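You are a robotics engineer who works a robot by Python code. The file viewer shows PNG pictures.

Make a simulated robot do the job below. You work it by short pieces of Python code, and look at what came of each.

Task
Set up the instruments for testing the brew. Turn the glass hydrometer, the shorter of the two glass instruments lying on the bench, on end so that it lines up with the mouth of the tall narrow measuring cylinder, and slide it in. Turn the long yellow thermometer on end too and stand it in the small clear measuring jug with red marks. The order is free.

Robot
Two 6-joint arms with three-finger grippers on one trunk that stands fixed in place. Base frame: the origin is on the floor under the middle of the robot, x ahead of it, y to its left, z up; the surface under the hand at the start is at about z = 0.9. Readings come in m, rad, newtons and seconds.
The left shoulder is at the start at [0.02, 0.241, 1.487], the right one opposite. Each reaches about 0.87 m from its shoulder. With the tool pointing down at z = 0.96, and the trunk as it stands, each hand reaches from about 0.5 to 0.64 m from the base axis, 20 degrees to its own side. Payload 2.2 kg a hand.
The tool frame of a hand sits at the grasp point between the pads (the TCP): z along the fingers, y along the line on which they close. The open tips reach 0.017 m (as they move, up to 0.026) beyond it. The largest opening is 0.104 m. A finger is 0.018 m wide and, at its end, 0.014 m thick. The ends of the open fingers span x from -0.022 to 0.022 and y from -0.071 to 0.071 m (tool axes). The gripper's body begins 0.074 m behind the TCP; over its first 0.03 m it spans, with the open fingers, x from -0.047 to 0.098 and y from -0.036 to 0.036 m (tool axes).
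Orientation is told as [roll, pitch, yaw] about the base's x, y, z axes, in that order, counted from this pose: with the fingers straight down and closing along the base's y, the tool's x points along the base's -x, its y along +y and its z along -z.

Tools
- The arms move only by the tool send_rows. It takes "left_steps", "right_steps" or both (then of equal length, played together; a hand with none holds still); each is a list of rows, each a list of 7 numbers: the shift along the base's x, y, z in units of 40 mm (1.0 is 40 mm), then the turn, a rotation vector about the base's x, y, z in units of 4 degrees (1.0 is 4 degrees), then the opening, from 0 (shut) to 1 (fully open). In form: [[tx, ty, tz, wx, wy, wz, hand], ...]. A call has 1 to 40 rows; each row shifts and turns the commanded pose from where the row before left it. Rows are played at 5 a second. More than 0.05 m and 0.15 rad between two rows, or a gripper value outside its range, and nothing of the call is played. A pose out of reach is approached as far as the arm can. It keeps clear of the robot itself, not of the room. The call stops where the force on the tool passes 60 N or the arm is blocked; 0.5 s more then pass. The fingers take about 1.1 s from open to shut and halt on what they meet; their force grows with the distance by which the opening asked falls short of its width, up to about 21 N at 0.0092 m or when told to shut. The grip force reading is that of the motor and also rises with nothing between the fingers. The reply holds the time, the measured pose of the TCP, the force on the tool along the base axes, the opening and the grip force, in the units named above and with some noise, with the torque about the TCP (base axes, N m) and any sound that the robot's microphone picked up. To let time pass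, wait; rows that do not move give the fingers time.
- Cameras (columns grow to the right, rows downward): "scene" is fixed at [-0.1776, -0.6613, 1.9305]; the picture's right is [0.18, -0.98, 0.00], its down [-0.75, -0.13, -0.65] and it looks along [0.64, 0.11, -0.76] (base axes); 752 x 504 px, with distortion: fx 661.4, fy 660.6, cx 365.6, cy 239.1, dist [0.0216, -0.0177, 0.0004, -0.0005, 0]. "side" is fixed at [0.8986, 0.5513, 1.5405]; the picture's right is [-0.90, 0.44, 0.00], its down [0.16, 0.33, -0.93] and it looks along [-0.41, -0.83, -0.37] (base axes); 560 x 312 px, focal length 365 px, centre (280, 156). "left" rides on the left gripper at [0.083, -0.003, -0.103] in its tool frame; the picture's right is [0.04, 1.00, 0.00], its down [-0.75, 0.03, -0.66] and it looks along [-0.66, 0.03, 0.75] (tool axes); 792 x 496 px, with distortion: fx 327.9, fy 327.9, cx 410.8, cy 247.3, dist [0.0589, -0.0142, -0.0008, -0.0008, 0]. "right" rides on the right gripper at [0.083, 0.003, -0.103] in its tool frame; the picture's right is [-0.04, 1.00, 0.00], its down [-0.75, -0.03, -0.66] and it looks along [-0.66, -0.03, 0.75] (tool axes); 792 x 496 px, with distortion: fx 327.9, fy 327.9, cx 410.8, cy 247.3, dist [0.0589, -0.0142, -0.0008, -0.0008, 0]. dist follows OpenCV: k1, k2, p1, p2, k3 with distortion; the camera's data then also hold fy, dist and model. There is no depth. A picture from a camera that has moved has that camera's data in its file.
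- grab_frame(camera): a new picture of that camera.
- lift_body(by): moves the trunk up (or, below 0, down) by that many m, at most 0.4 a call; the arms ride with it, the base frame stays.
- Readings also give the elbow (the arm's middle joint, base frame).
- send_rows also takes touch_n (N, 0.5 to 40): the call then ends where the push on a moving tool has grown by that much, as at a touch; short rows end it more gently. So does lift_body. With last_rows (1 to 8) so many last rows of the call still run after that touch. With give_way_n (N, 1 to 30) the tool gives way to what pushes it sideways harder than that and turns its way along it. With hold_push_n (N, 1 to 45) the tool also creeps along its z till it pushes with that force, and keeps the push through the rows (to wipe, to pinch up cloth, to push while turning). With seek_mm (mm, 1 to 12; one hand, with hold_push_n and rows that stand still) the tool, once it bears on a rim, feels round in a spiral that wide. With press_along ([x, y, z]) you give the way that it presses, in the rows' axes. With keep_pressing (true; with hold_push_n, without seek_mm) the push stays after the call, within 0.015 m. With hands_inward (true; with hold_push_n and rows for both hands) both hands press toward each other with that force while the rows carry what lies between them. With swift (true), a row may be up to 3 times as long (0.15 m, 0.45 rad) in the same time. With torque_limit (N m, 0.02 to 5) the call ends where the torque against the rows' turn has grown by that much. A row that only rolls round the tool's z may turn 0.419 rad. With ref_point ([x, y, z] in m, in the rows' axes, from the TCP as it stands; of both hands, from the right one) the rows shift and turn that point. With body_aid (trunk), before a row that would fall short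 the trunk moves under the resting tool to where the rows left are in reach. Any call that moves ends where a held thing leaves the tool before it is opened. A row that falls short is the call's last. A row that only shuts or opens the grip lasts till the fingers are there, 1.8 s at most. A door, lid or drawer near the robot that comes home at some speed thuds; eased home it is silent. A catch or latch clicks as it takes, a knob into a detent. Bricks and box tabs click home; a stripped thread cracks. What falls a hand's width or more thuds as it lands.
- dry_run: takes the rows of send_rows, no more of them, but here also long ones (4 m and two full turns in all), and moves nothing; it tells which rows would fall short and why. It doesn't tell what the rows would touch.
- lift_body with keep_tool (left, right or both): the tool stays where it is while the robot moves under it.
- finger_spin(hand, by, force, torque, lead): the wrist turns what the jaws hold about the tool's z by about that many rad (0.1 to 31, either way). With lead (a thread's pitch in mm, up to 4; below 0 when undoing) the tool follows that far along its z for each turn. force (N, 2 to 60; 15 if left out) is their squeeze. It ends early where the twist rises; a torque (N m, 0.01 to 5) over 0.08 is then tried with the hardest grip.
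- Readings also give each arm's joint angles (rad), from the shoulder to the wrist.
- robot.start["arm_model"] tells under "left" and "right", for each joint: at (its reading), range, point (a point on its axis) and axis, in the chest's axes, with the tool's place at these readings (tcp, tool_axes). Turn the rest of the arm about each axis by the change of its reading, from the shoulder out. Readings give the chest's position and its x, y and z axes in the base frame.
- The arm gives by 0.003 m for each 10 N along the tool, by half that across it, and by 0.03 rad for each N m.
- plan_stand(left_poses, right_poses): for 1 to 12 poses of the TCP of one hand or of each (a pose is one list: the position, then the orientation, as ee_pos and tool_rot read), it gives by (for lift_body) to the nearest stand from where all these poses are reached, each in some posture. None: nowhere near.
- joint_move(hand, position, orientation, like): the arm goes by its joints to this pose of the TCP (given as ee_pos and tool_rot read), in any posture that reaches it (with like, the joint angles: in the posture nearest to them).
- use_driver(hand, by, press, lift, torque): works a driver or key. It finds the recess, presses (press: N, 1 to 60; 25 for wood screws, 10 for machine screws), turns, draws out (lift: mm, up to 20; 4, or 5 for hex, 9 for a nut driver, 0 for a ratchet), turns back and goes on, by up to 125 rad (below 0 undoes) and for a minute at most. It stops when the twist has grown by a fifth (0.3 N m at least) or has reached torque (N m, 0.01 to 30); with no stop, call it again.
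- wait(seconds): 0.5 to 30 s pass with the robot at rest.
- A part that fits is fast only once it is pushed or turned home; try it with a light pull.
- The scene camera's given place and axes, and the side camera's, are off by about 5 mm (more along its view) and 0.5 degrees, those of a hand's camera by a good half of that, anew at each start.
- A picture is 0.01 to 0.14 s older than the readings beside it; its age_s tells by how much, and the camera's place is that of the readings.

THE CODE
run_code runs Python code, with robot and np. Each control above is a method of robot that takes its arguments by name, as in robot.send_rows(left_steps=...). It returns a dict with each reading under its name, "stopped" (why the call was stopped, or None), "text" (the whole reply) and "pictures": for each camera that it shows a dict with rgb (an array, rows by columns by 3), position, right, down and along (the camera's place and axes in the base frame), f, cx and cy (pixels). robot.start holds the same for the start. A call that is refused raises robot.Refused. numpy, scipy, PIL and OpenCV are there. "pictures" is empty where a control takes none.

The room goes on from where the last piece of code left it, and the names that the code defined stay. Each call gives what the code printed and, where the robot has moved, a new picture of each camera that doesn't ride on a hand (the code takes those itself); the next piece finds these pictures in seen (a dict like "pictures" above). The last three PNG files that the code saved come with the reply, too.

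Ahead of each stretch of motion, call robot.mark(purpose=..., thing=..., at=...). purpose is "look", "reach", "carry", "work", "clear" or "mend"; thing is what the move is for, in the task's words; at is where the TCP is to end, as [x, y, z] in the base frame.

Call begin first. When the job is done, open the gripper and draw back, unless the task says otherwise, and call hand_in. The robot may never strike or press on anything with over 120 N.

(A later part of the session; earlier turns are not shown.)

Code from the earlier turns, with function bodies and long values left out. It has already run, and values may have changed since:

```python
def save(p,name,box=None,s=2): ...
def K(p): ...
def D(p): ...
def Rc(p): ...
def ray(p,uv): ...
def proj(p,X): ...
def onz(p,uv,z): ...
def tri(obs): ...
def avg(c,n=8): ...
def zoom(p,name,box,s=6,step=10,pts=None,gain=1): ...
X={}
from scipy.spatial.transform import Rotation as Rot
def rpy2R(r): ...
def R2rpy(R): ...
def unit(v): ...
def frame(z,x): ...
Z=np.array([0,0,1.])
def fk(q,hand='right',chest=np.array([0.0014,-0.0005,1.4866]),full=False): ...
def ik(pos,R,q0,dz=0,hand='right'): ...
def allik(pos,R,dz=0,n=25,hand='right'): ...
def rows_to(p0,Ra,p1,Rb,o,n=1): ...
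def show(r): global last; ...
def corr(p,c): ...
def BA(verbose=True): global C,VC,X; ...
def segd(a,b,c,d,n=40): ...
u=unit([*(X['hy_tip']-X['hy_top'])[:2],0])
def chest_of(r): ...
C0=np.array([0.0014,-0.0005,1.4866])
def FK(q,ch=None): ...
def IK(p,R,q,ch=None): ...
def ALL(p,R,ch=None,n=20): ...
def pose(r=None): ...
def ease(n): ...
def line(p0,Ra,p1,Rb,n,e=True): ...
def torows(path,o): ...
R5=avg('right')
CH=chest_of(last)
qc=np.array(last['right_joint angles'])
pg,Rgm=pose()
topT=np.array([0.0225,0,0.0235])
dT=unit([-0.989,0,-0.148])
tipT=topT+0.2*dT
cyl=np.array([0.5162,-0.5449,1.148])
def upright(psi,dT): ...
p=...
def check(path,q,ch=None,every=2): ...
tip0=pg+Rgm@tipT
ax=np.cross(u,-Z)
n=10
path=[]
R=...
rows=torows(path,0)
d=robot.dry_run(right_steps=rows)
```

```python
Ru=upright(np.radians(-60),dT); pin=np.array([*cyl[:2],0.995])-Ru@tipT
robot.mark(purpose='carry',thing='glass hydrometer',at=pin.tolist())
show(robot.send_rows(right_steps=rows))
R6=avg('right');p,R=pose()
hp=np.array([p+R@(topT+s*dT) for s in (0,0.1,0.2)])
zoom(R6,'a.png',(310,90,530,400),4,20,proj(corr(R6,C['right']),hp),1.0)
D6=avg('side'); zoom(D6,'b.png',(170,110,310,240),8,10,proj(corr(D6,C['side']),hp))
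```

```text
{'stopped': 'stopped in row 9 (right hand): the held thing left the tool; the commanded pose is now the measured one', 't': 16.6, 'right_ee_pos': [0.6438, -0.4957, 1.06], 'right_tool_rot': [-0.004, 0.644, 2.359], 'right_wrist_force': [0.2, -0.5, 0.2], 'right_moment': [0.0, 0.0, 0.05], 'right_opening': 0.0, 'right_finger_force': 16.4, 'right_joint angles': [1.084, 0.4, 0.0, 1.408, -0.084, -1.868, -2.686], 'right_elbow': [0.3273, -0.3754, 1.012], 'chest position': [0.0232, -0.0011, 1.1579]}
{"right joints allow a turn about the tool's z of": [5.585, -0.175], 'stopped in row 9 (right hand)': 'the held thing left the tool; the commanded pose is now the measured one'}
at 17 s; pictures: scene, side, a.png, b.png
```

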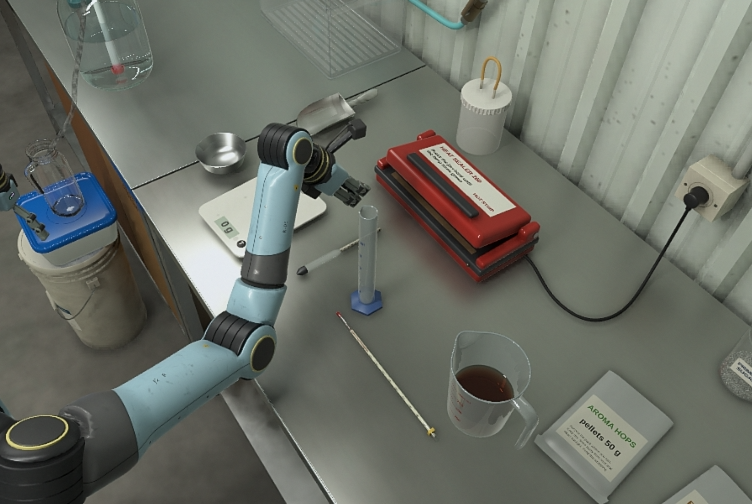

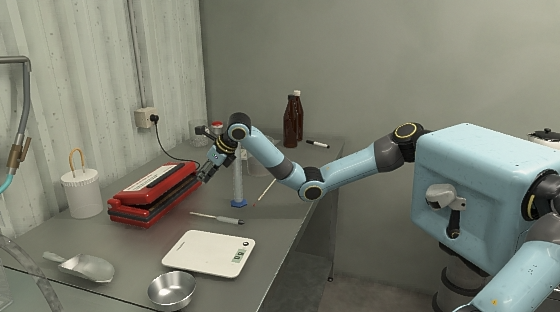

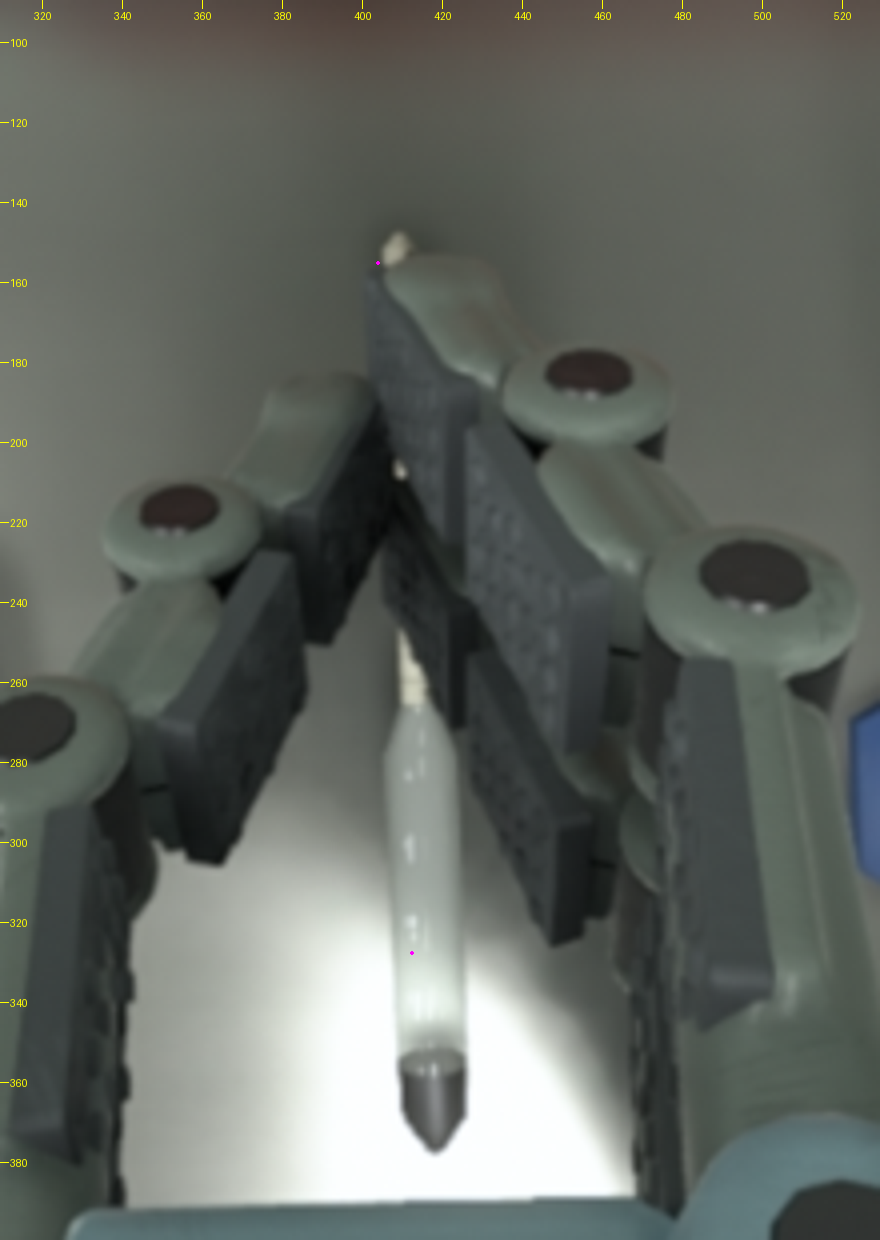

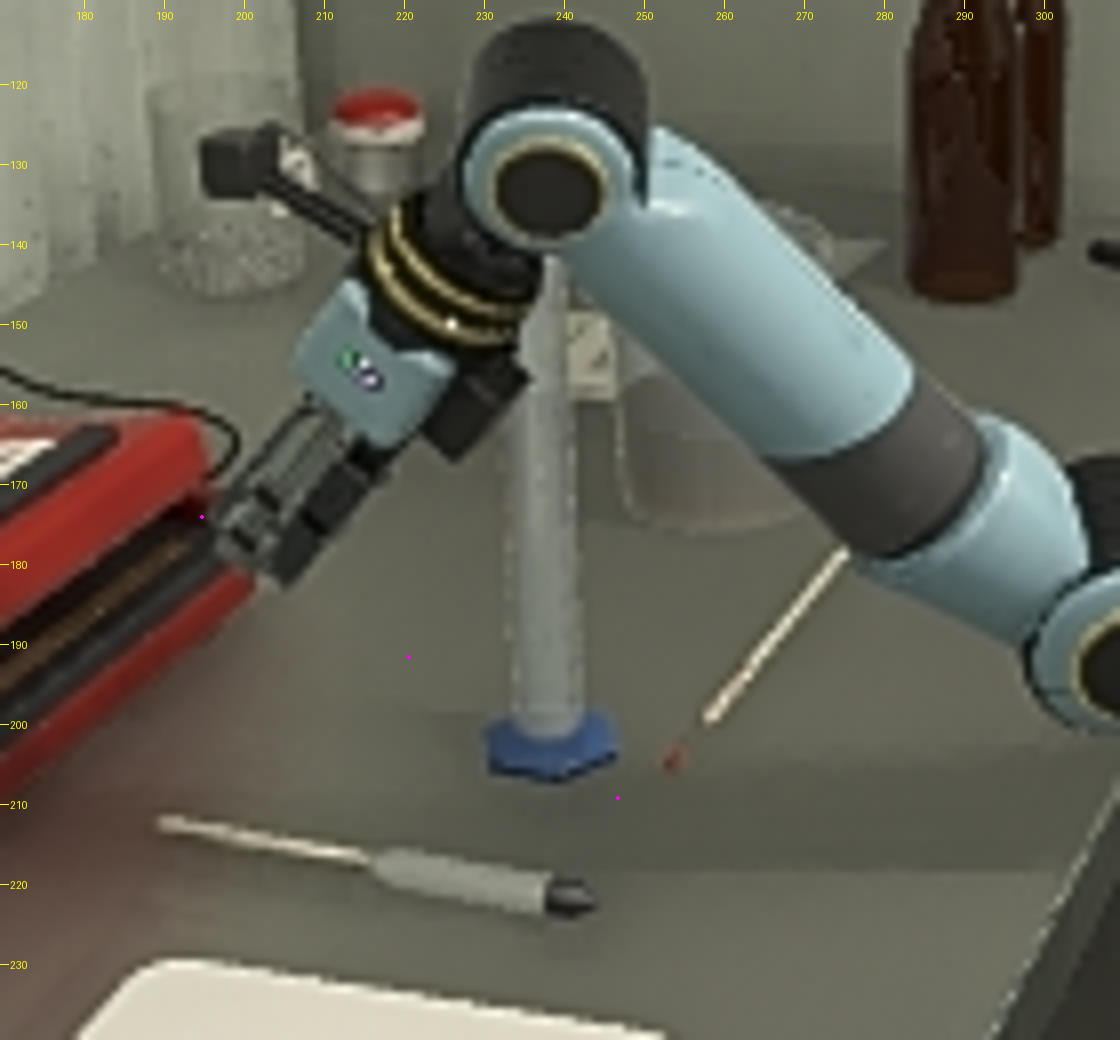

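```python
S6=avg('scene')
zoom(S6,'a.png',(285,195,405,335),8)
c6=corr(R6,C['right'])
Ht=onz(c6,(409,147),0.9085);Hb=onz(c6,(418.3,377.5),0.9088);Hn=onz(c6,(412.8,265.5),0.9088);print(Ht,Hn,Hb,np.linalg.norm(Ht-Hb))
u=unit([*(Hb-Ht)[:2],0]);print(u)
p,R=pose()
for s in (0.06,0.05,0.04,0.03,0.02,0.01,0.0,-0.02,-0.04):
    t=Ht+u*s;t[2]=0.927
    print(s,robot.dry_run(right_steps=torows(line(p,R,t,frame(-Z,-u),4),0.3))['text'])
```

```text
[ 0.6924 -0.5441  0.9085] [ 0.6209 -0.4728  0.9088] [ 0.5489 -0.4034  0.9088] 0.20098402263002998
[-0.7141  0.7     0.    ]
0.06 every row is in reach
0.05 right hand would fall short: row 4 (row 4: the arm is stretched; short by 0.008 m and 0.035 rad; the last pose is in reach with the trunk moved by -0.05 m; with body_aid the robot looks for a place from which the rows are in reach)
0.04 right hand would fall short: row 4 (row 4: the arm is stretched; short by 0.016 m and 0.07 rad; the last pose is in reach with the trunk moved by -0.15 m; with body_aid the robot looks for a place from which the rows are in reach)
0.03 right hand would fall short: row 4 (row 4: the arm is stretched; short by 0.022 m and 0.105 rad; no clear posture reaches the last pose from here; it does with the tool turned by [0.0, -0.524, 0.0] rad about the base axes; with body_aid the robot looks for a place from which the rows are in reach)
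0.02 right hand would fall short: row 3, 4 (row 3: the arm is stretched; short by 0.008 m and 0.035 rad; no clear posture reaches the last pose from here; it does with the tool turned by [0.0, -0.524, 0.0] rad about the base axes; with body_aid the robot looks for a place from which the rows are in reach)
0.01 right hand would fall short: row 3, 4 (row 3: the arm is stretched; short by 0.014 m and 0.052 rad; no clear posture reaches the last pose from here; it does with the tool turned by [0.0, -0.524, 0.0] rad about the base axes; with body_aid the robot looks for a place from which the rows are in reach)
0.0 right hand would fall short: row 3, 4 (row 3: the arm is stretched; short by 0.02 m and 0.087 rad; no clear posture reaches the last pose from here; with body_aid the robot looks for a place from which the rows are in reach)
-0.02 right hand would fall short: row 3, 4 (row 3: the arm is stretched; short by 0.031 m and 0.122 rad; no clear posture reaches the last pose from here; with body_aid the robot looks for a place from which the rows are in reach)
-0.04 right hand would fall short: row 3, 4 (row 3: the arm is stretched; short by 0.043 m and 0.157 rad; no clear posture reaches the last pose from here; with body_aid the robot looks for a place from which the rows are in reach)
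at 17 s; pictures: scene, side, a.png
```

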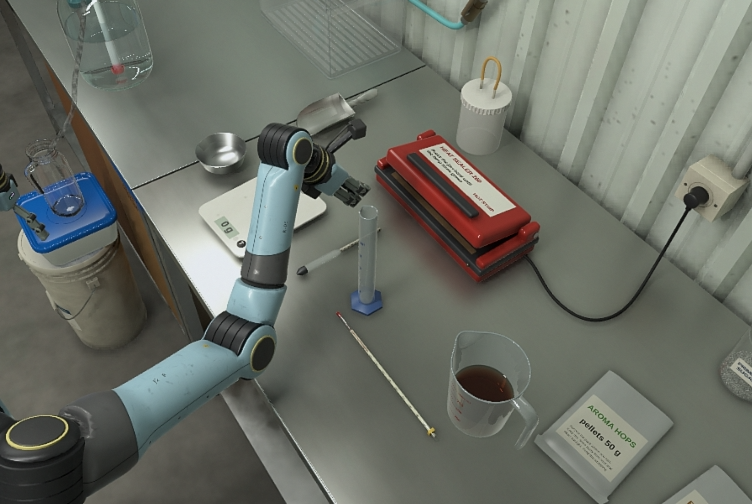

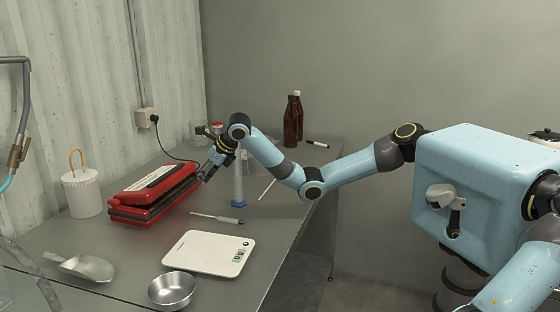

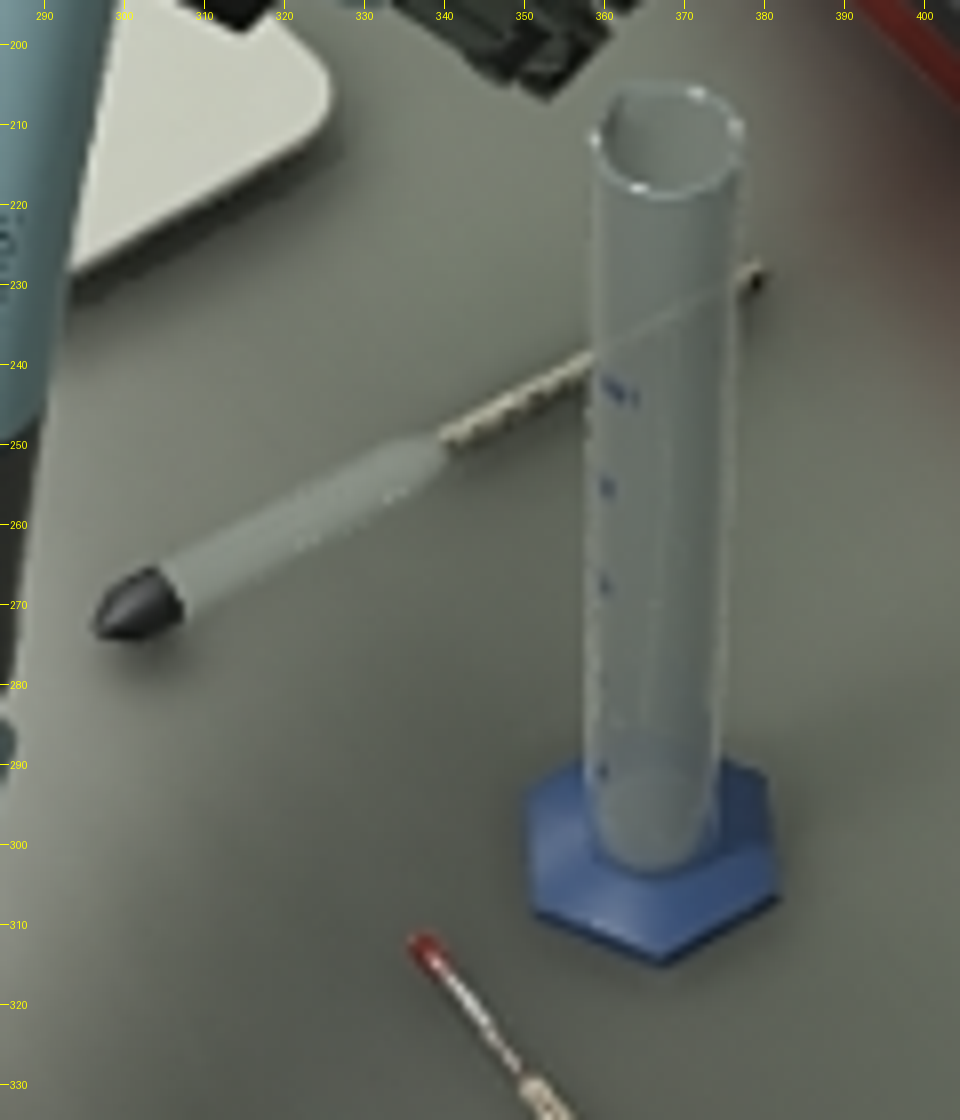

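```python
gB=Ht+u*0.137; gB[2]=0.9275; Rv=frame(-Z,-u)
robot.mark(purpose='mend',thing='glass hydrometer',at=gB.tolist())
show(robot.lift_body(by=0.18,keep_tool='right')); print(last['chest axes'],last['left_ee_pos'])
CH=chest_of(last); qc=np.array(last['right_joint angles'])
def bez(pts,n,e=True):
    ts=ease(n) if e else np.linspace(0,1,n+1); out=[]
    for t in ts:
        q=[np.array(x,float) for x in pts]
        while len(q)>1: q=[a+(b-a)*t for a,b in zip(q,q[1:])]
        out.append(q[0])
    return out,ts
def sm(x): x=np.clip(x,0,1); return x*x*(3-2*x)
def slerp(Ra,Rb,t): return Rot.from_rotvec(Rot.from_matrix(Rb@Ra.T).as_rotvec()*t).as_matrix()@Ra
p,R=pose()
ps,ts=bez([p,gB+Z*0.07,gB+Z*0.04,gB],11)
path=[(x,slerp(R,Rv,sm(i/8))) for i,x in enumerate(ps)]
check(path,qc)
rows=torows(path,0.35); print(np.abs(rows).max(0)); print(robot.dry_run(right_steps=rows)['text'])
```

```text
{'stopped': None, 't': 19.7, 'right_ee_pos': [0.6439, -0.4963, 1.0591], 'right_tool_rot': [-0.002, 0.641, 2.358], 'right_wrist_force': [0.5, -0.1, -0.1], 'right_moment': [0.0, 0.02, -0.01], 'right_opening': 0.0, 'right_finger_force': 16.6, 'right_joint angles': [0.738, 0.365, 0.0, 1.281, -0.079, -1.497, -2.546], 'right_elbow': [0.2595, -0.3651, 1.1176], 'chest position': [0.0044, 0.0006, 1.3371]}
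[[0.9999, 0.0, -0.0138], [0.0, 1.0, 0.0001], [0.0138, -0.0001, 0.9999]] [0.6117, 0.2415, 1.0075]
0 [ 0.644 -0.496  1.059] [ 0.74  0.37  0.    1.28 -0.08 -1.5  -2.55] err 0.0 elbow [ 0.26 -0.36  1.12] edge 0.06 cyl 0.124
2 [ 0.632 -0.485  1.044] [ 0.74  0.37  0.    1.27 -0.02 -1.57 -2.55] err 0.0 elbow [ 0.26 -0.36  1.12] edge 0.06 cyl 0.124
4 [ 0.611 -0.465  1.011] [ 0.76  0.37  0.    1.18  0.1  -1.68 -2.56] err 0.0 elbow [ 0.26 -0.36  1.12] edge 0.06 cyl 0.124
6 [ 0.599 -0.452  0.977] [ 0.83  0.37  0.    0.98  0.2  -1.73 -2.59] err 0.0 elbow [ 0.28 -0.36  1.14] edge 0.05 cyl 0.124
8 [ 0.595 -0.448  0.949] [ 0.88  0.36  0.    0.79  0.23 -1.69 -2.62] err 0.0 elbow [ 0.29 -0.36  1.15] edge 0.04 cyl 0.115
10 [ 0.595 -0.448  0.93 ] [ 0.88  0.35  0.    0.74  0.23 -1.63 -2.63] err 0.0 elbow [ 0.29 -0.36  1.15] edge 0.04 cyl 0.115
11 [ 0.595 -0.448  0.928] [ 0.88  0.35  0.    0.73  0.23 -1.62 -2.63] err 0.0 elbow [ 0.29 -0.36  1.15] edge 0.04 cyl 0.115
[0.2643 0.2579 0.4348 1.1813 1.2025 0.019  0.35  ]
every row is in reach
at 20 s; pictures: scene, side
```

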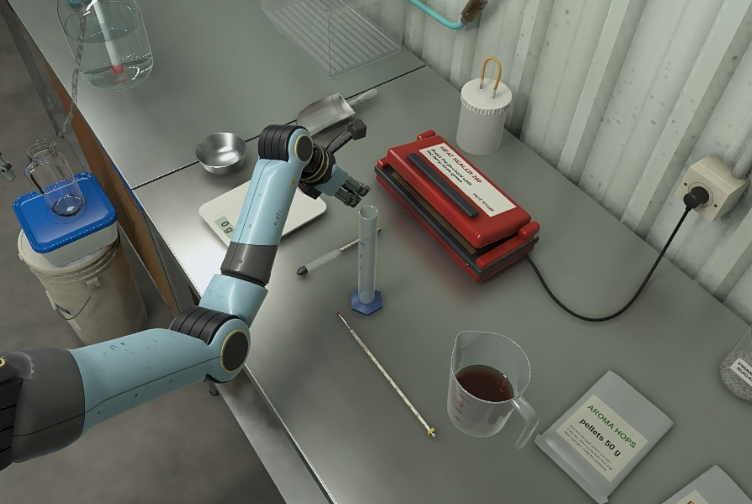

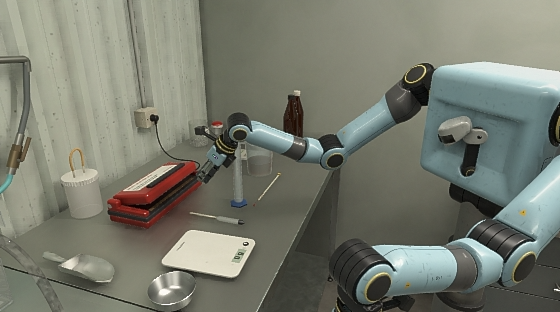

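```python
show(robot.send_rows(right_steps=rows))
R7=avg('right');p,R=pose()
zoom(R7,'a.png',(290,0,550,400),3,20,proj(corr(R7,C['right']),np.array([Ht,Hn,Hb])),1.0)
if last['stopped'] is None and abs((R.T@(Hn-p))[1])<0.003:
    show(robot.send_rows(right_steps=[[0,0,0,0,0,0,0.08]]*2))
    R8=avg('right')
    zoom(R8,'b.png',(290,0,550,400),3,20,proj(corr(R8,C['right']),np.array([Ht,Hn,Hb])),1.0)
```

```text
{'stopped': None, 't': 22.4, 'right_ee_pos': [0.5942, -0.4479, 0.9288], 'right_tool_rot': [-0.003, 0.002, 2.365], 'right_wrist_force': [0.7, -0.1, 0.1], 'right_moment': [0.04, -0.03, 0.04], 'right_opening': 0.0362, 'right_finger_force': 0.2, 'right_joint angles': [0.869, 0.354, 0.0, 0.756, 0.232, -1.637, -2.621], 'right_elbow': [0.2872, -0.3611, 1.1493], 'chest position': [0.0045, 0.0005, 1.337]}
{"right joints allow a turn about the tool's z of": [5.585, -0.349]}
{'stopped': None, 't': 23.9, 'right_ee_pos': [0.5928, -0.447, 0.9301], 'right_tool_rot': [-0.003, 0.002, 2.365], 'right_wrist_force': [1.0, 0.1, 1.1], 'right_moment': [-0.01, -0.01, 0.02], 'right_opening': 0.0168, 'right_finger_force': 16.5, 'right_joint angles': [0.869, 0.354, 0.0, 0.757, 0.232, -1.639, -2.621], 'right_elbow': [0.2872, -0.3611, 1.1493], 'chest position': [0.0046, 0.0006, 1.3369]}
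{'left_mean force': [0.16, -0.21, 0.07], 'right_mean force': [0.12, 0.11, -0.26], "right joints allow a turn about the tool's z of": [5.585, -0.349]}
at 24 s; pictures: scene, side, a.png, b.png
```

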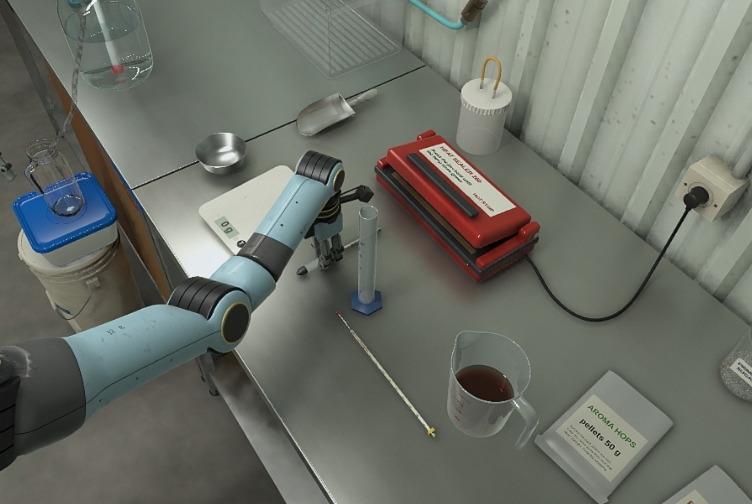

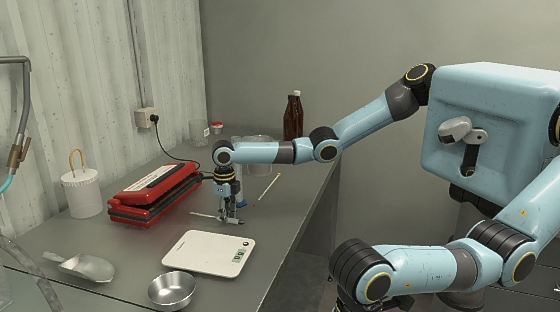

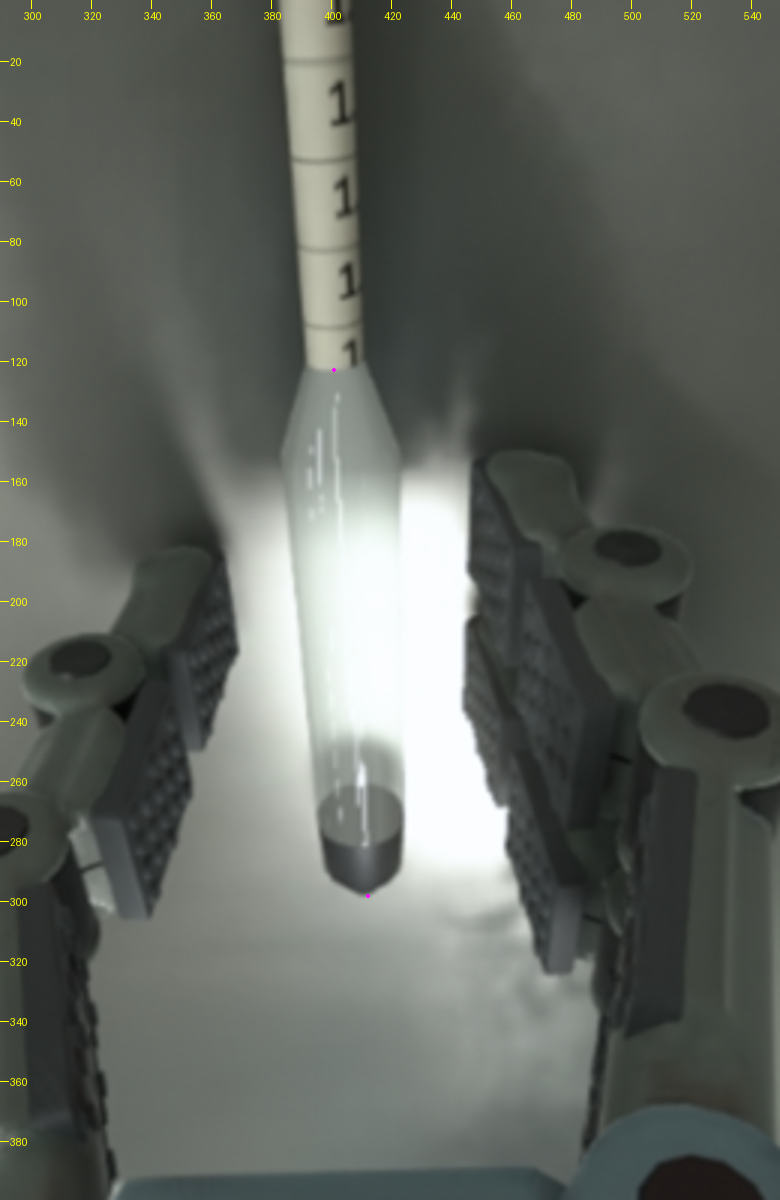

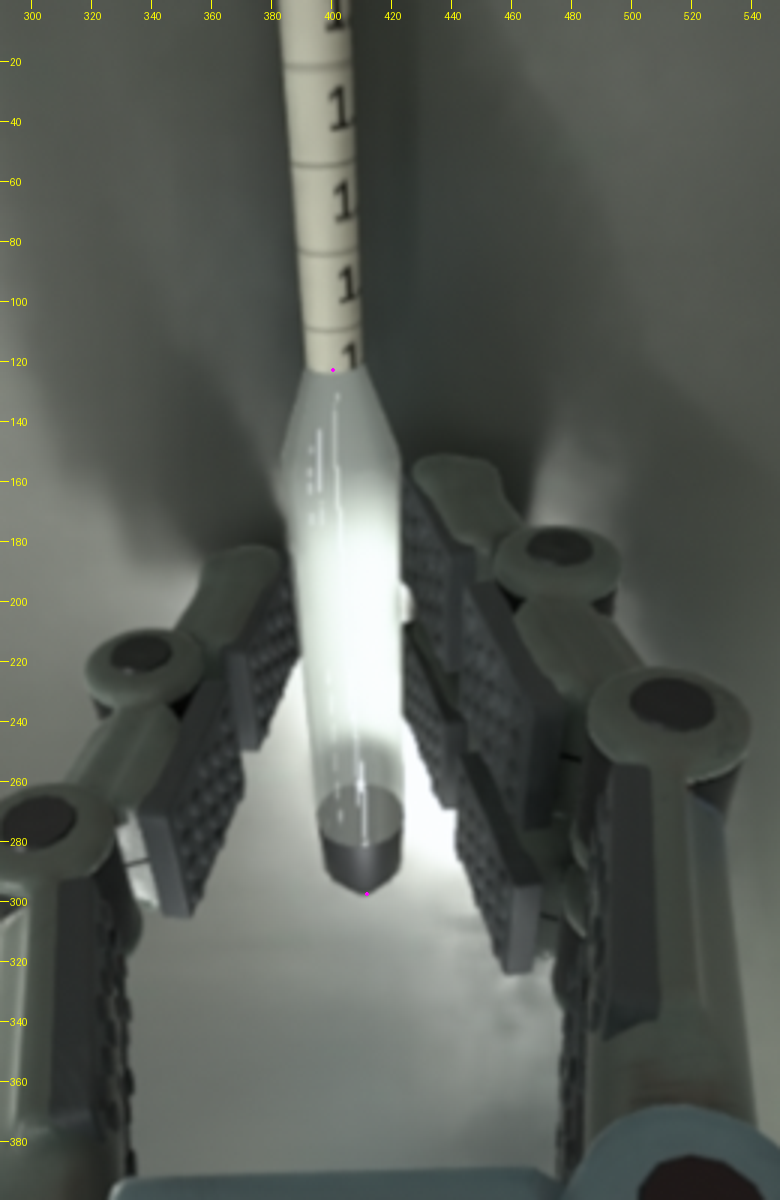

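```python
p,R=pose()
ps,ts=bez([p,p+Z*0.018,p+u*0.103+Z*0.018,p+u*0.103],9)
path=[(x,R) for x in ps]
check(path,np.array(last['right_joint angles']),every=9)
robot.mark(purpose='mend',thing='glass hydrometer',at=ps[-1].tolist())
show(robot.send_rows(right_steps=torows(path,0.08)))
R9=avg('right')
Ht2,Hn2,Hb2=[x+u*0.103 for x in (Ht,Hn,Hb)]
zoom(R9,'a.png',(290,0,550,400),3,20,proj(corr(R9,C['right']),np.array([Ht2,Hn2,Hb2])),1.0)
```

```text
0 [ 0.593 -0.447  0.93 ] [ 0.87  0.36  0.    0.76  0.23 -1.64 -2.62] err 0.0 elbow [ 0.29 -0.36  1.15] edge 0.05 cyl 0.115
9 [ 0.519 -0.375  0.93 ] [ 0.53  0.32  0.    1.38  0.29 -1.9  -2.43] err 0.0 elbow [ 0.21 -0.35  1.07] edge 0.11 cyl 0.17
{'stopped': None, 't': 26.0, 'right_ee_pos': [0.5201, -0.376, 0.929], 'right_tool_rot': [-0.003, 0.002, 2.365], 'right_wrist_force': [-0.3, 0.7, 0.6], 'right_moment': [-0.03, 0.02, 0.03], 'right_opening': 0.0168, 'right_finger_force': 17.1, 'right_joint angles': [0.529, 0.316, 0.0, 1.37, 0.29, -1.892, -2.429], 'right_elbow': [0.2093, -0.349, 1.0675], 'chest position': [0.0045, 0.0006, 1.3369]}
{"right joints allow a turn about the tool's z of": [5.411, -0.524]}
at 26 s; pictures: scene, side, a.png
```

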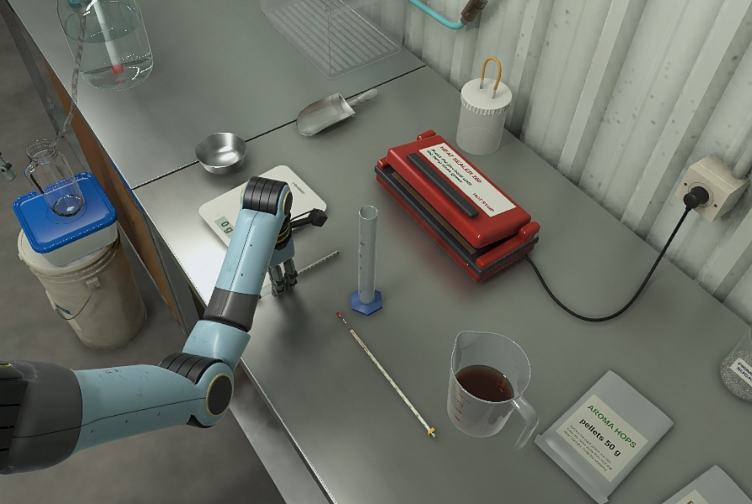

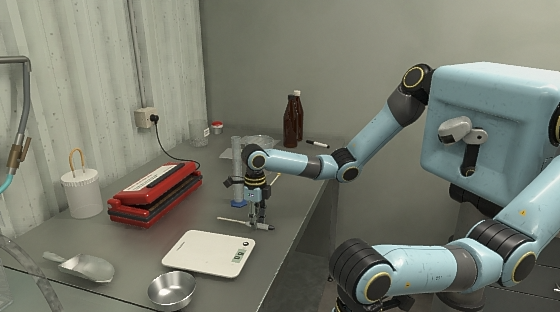

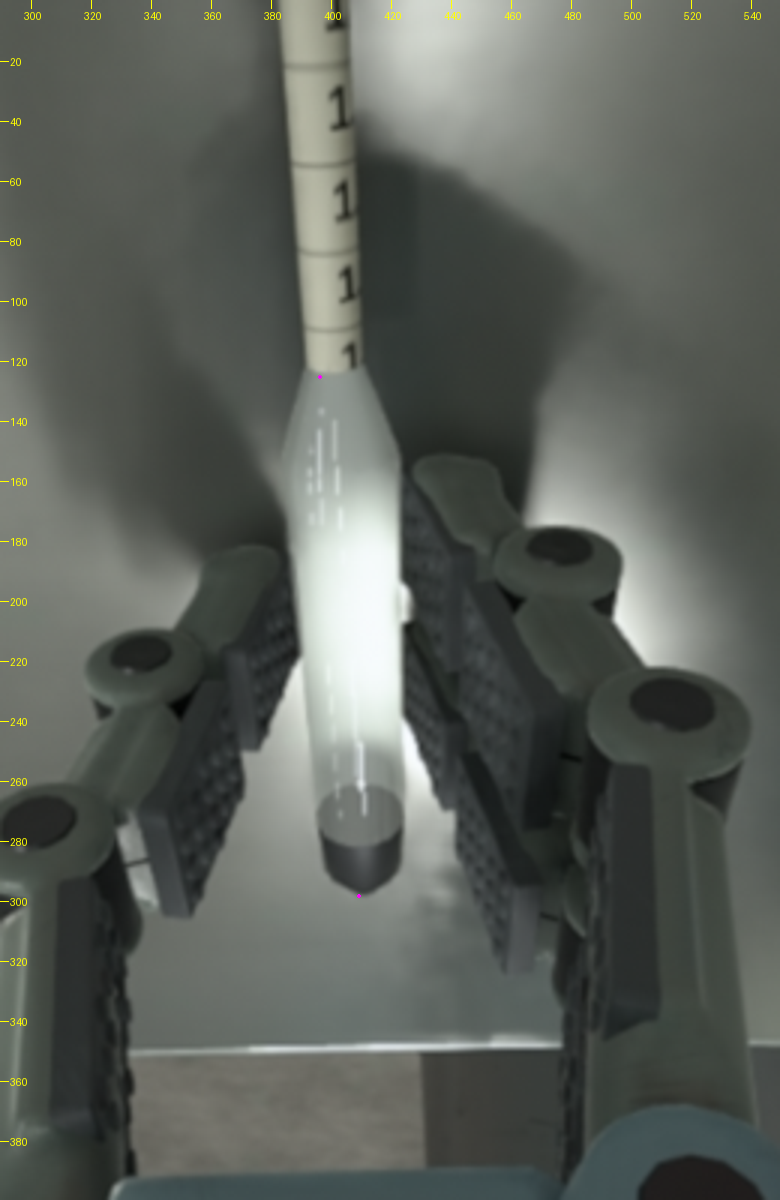

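```python
p,R=pose()
path=line(p,R,p-u*0.119,R,8)
rows=[[0,0,0,0,0,0,0.3]]+torows(path,[0.3]*6+[0.2]*2)
d=robot.dry_run(right_steps=rows);print(d['text'])
if 'short' not in d['text']:
    robot.mark(purpose='mend',thing='glass hydrometer',at=(path[-1][0]-Z*0.003).tolist())
    show(robot.send_rows(right_steps=rows))
    R10=avg('right'); c=corr(R10,C['right'])
    zoom(R10,'a.png',(310,90,530,400),4,20,proj(c,np.array([Ht2,Hn2,Hb2])),1.0)
def mpose(n=10):
    rs=[robot.grab_frame(camera='side') for _ in range(n)]
    if 'right_ee_pos' not in rs[0]: print(rs[0].keys()); return pose()
    return np.mean([r['right_ee_pos'] for r in rs],0),Rot.from_matrix([rpy2R(r['right_tool_rot']) for r in rs]).mean().as_matrix()
print(mpose())
```

```text
every row is in reach
{'stopped': None, 't': 28.7, 'right_ee_pos': [0.6058, -0.4601, 0.9279], 'right_tool_rot': [-0.005, 0.003, 2.365], 'right_wrist_force': [0.0, 0.3, 0.5], 'right_moment': [0.0, 0.02, 0.01], 'right_opening': 0.0211, 'right_finger_force': 0.2, 'right_joint angles': [0.967, 0.356, 0.0, 0.571, 0.206, -1.548, -2.663], 'right_elbow': [0.3036, -0.3605, 1.1749], 'chest position': [0.0045, 0.0006, 1.3369]}
{"right joints allow a turn about the tool's z of": [5.585, -0.349]}
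dict_keys(['stopped', 'text', 'taken', 'pictures'])
(array([ 0.6058, -0.4601,  0.9279]), array([[ 0.7133, -0.7008,  0.0056],
       [-0.7008, -0.7133,  0.0015],
       [ 0.003 , -0.005 , -1.    ]]))
at 29 s; pictures: scene, side, a.png
```

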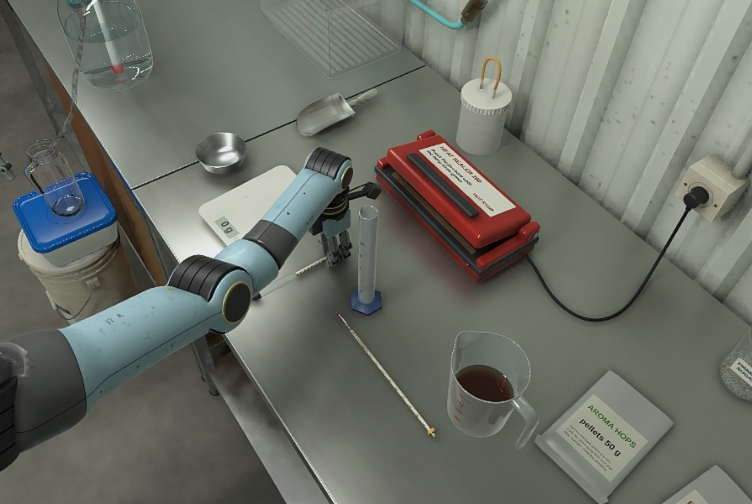

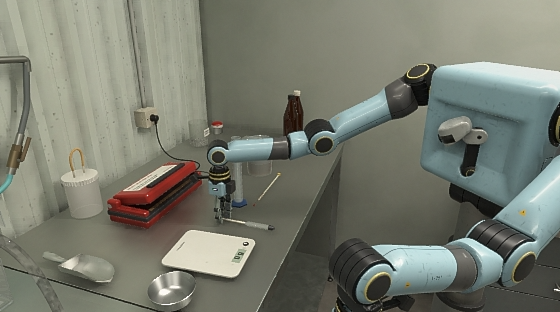

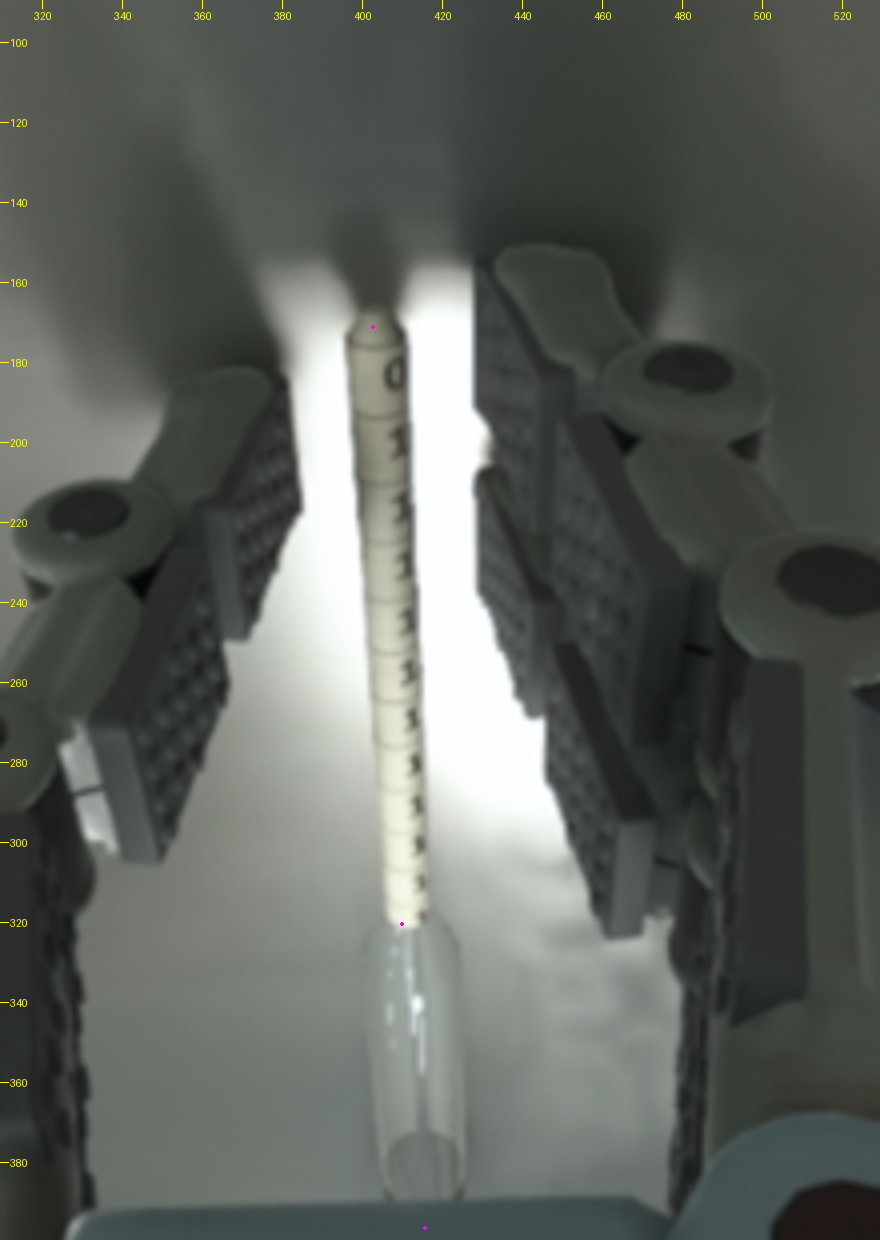

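```python
D10=avg('side');S10=avg('scene');p,R=pose()
hp=np.array([Ht2,Hn2,Hb2]+[p+R@[x,-0.0105,0.025] for x in (-.009,.009)])
zoom(D10,'b.png',(205,195,285,245),14,10,proj(corr(D10,C['side']),hp))
zoom(S10,'c.png',(245,235,360,310),10,10,proj(corr(S10,C['scene']),hp))
print([robot.grab_frame(camera='right')['pictures']['right']['position'] for _ in range(4)])
print(p+R@[0.083,0.003,-0.103])
```

```text
[array([ 0.6624, -0.5211,  1.0316]), array([ 0.6624, -0.5211,  1.0316]), array([ 0.6624, -0.5211,  1.0316]), array([ 0.6624, -0.5211,  1.0316])]
[ 0.6623 -0.5206  1.0311]
at 29 s; pictures: b.png, c.png
```

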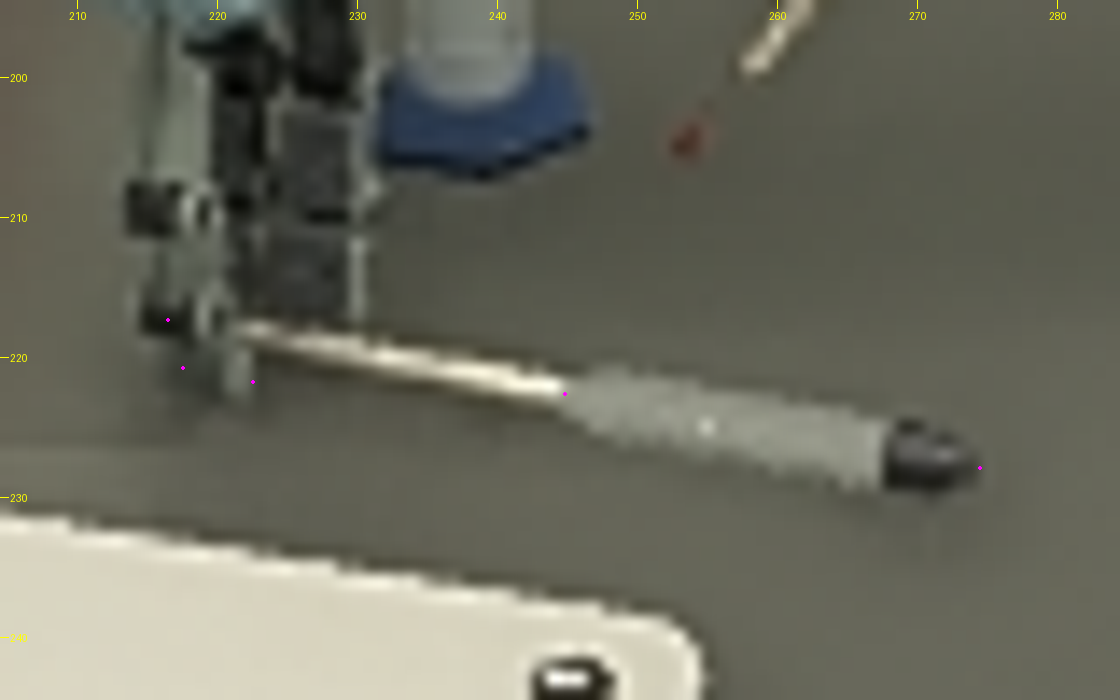

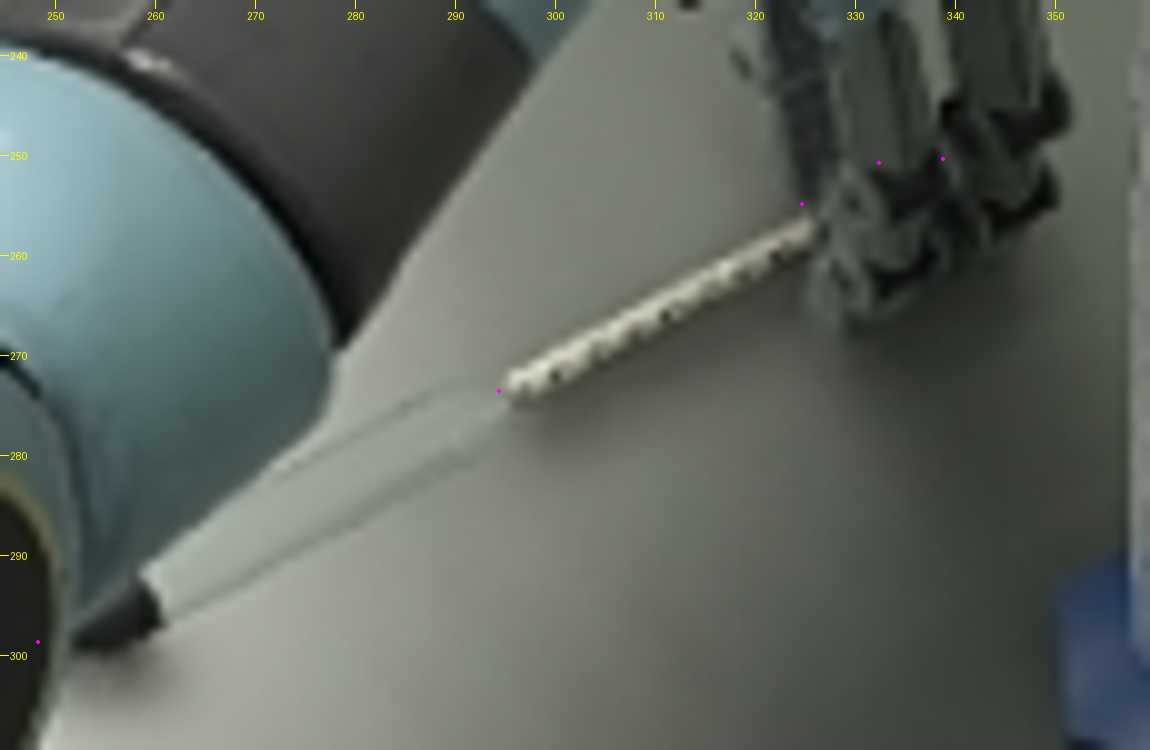

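```python
show(robot.send_rows(right_steps=[[0,0,-0.02,0,0,0,0.14]]*6,touch_n=3))
show(robot.send_rows(right_steps=[[0,0,0,0,0,0,0]]*3))
R11=avg('right'); c=corr(R11,C['right'])
zoom(R11,'a.png',(310,90,530,400),4,20,proj(c,np.array([Ht2,Hn2,Hb2])),1.0)
```

```text
{'stopped': "stopped in row 6 (right hand): the force on the tool changed by as much as was asked; the commanded pose now lies on the row's line, as far along as the tool got", 't': 30.8, 'right_ee_pos': [0.6051, -0.4596, 0.9258], 'right_tool_rot': [-0.003, 0.002, 2.367], 'right_wrist_force': [-1.0, -0.3, 2.1], 'right_moment': [0.02, 0.08, 0.01], 'right_opening': 0.0144, 'right_finger_force': 0.5, 'right_joint angles': [0.977, 0.354, 0.0, 0.545, 0.201, -1.536, -2.667], 'right_elbow': [0.305, -0.3609, 1.1785], 'chest position': [0.0043, 0.0006, 1.3369]}
{"right joints allow a turn about the tool's z of": [5.585, -0.349], 'stopped in row 6 (right hand)': "the force on the tool changed by as much as was asked; the commanded pose now lies on the row's line, as far along as the tool got"}
{'stopped': None, 't': 32.0, 'right_ee_pos': [0.6053, -0.4596, 0.9257], 'right_tool_rot': [-0.003, 0.002, 2.367], 'right_wrist_force': [0.0, 0.1, -0.4], 'right_moment': [-0.04, -0.03, -0.01], 'right_opening': 0.0058, 'right_finger_force': 20.2, 'right_joint angles': [0.974, 0.354, 0.0, 0.55, 0.201, -1.538, -2.667], 'right_elbow': [0.305, -0.3609, 1.1785], 'chest position': [0.0047, 0.0006, 1.3369]}
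{'left_mean force': [0.04, 0.03, -0.06], 'right_mean force': [-0.22, 0.15, 0.81], "right joints allow a turn about the tool's z of": [5.585, -0.349]}
at 32 s; pictures: scene, side, a.png
```

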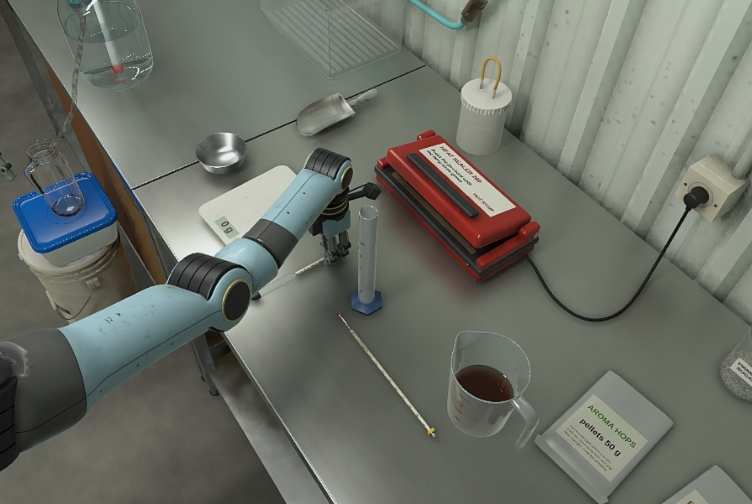

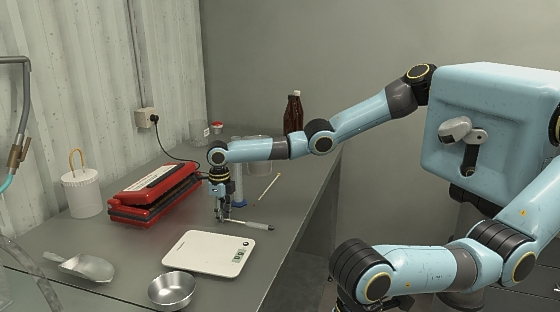

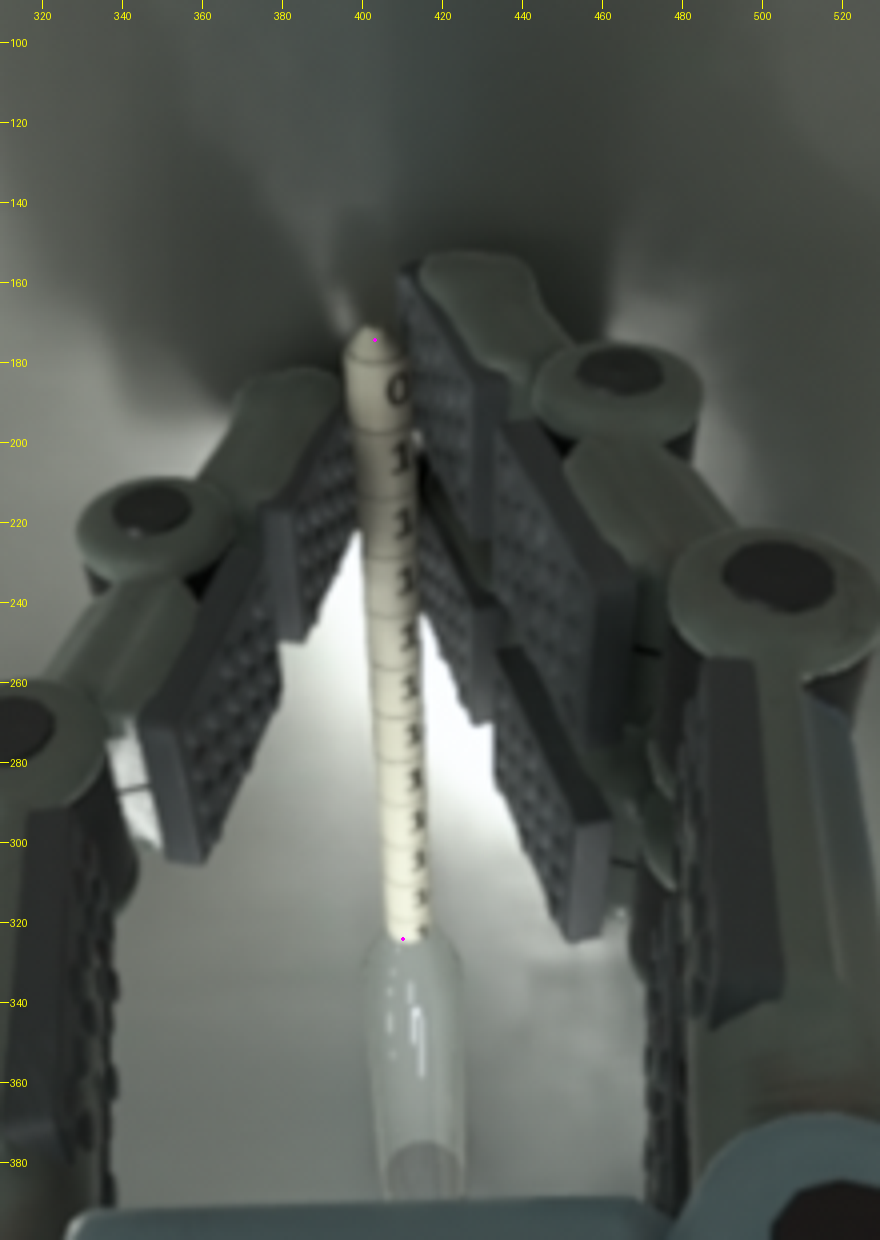

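```python
CH=chest_of(last); qc=np.array(last['right_joint angles']); pg,Rgm=pose()
topT=np.array([0.019,0,0.0172]); dT=np.array([-1.,0,0]); tipT=topT+0.2*dT; cT=topT+0.19*dT
c0=pg+Rgm@cT; ax=np.cross(u,-Z)
n=15; path=[]
for e in ease(n):
    R=Rot.from_rotvec(Z*np.radians(-8)*e*e).as_matrix()@Rot.from_rotvec(ax*np.radians(70)*e).as_matrix()@Rgm
    c=c0+Z*(0.002*sm(e*5)+0.005*e)+np.array([0.05,-0.02,0])*e*e
    path.append((c-R@cT,R))
q1=check(path,qc)
rows=torows(path,0); print(np.abs(rows).max(0)); d=robot.dry_run(right_steps=rows); print(d['text'])
```

```text
0 [ 0.605 -0.46   0.926] [ 0.97  0.36  0.    0.55  0.2  -1.54 -2.67] err 0.0 elbow [ 0.3  -0.36  1.18] edge 0.03 cyl 0.109
2 [ 0.604 -0.459  0.936] [ 0.88  0.36  0.    0.75  0.2  -1.59 -2.63] err 0.0 elbow [ 0.29 -0.36  1.15] edge 0.04 cyl 0.113
4 [ 0.601 -0.455  0.964] [ 0.74  0.36  0.    1.08  0.16 -1.65 -2.56] err 0.0 elbow [ 0.26 -0.36  1.12] edge 0.06 cyl 0.123
6 [ 0.593 -0.448  0.999] [ 0.61  0.34  0.    1.39  0.03 -1.66 -2.49] err 0.0 elbow [ 0.23 -0.36  1.09] edge 0.09 cyl 0.124
8 [ 0.582 -0.436  1.033] [ 0.5   0.28  0.    1.63 -0.19 -1.62 -2.45] err 0.0 elbow [ 0.21 -0.34  1.06] edge 0.12 cyl 0.128
10 [ 0.571 -0.42   1.059] [ 0.41  0.18  0.    1.78 -0.46 -1.51 -2.44] err 0.0 elbow [ 0.18 -0.3   1.04] edge 0.16 cyl 0.136
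12 [ 0.563 -0.405  1.075] [ 0.34  0.06  0.    1.83 -0.72 -1.36 -2.41] err 0.0 elbow [ 0.16 -0.26  1.02] edge 0.2 cyl 0.148
14 [ 0.559 -0.395  1.081] [ 0.3  -0.01  0.    1.83 -0.89 -1.26 -2.36] err 0.0 elbow [ 0.15 -0.24  1.02] edge 0.23 cyl 0.156
15 [ 0.559 -0.393  1.082] [ 0.3  -0.02  0.    1.83 -0.92 -1.24 -2.35] err 0.0 elbow [ 0.15 -0.23  1.02] edge 0.23 cyl 0.158
[0.1462 0.2014 0.4441 1.2665 1.204  0.2623 0.    ]
every row is in reach
at 32 s; pictures: scene, side
```

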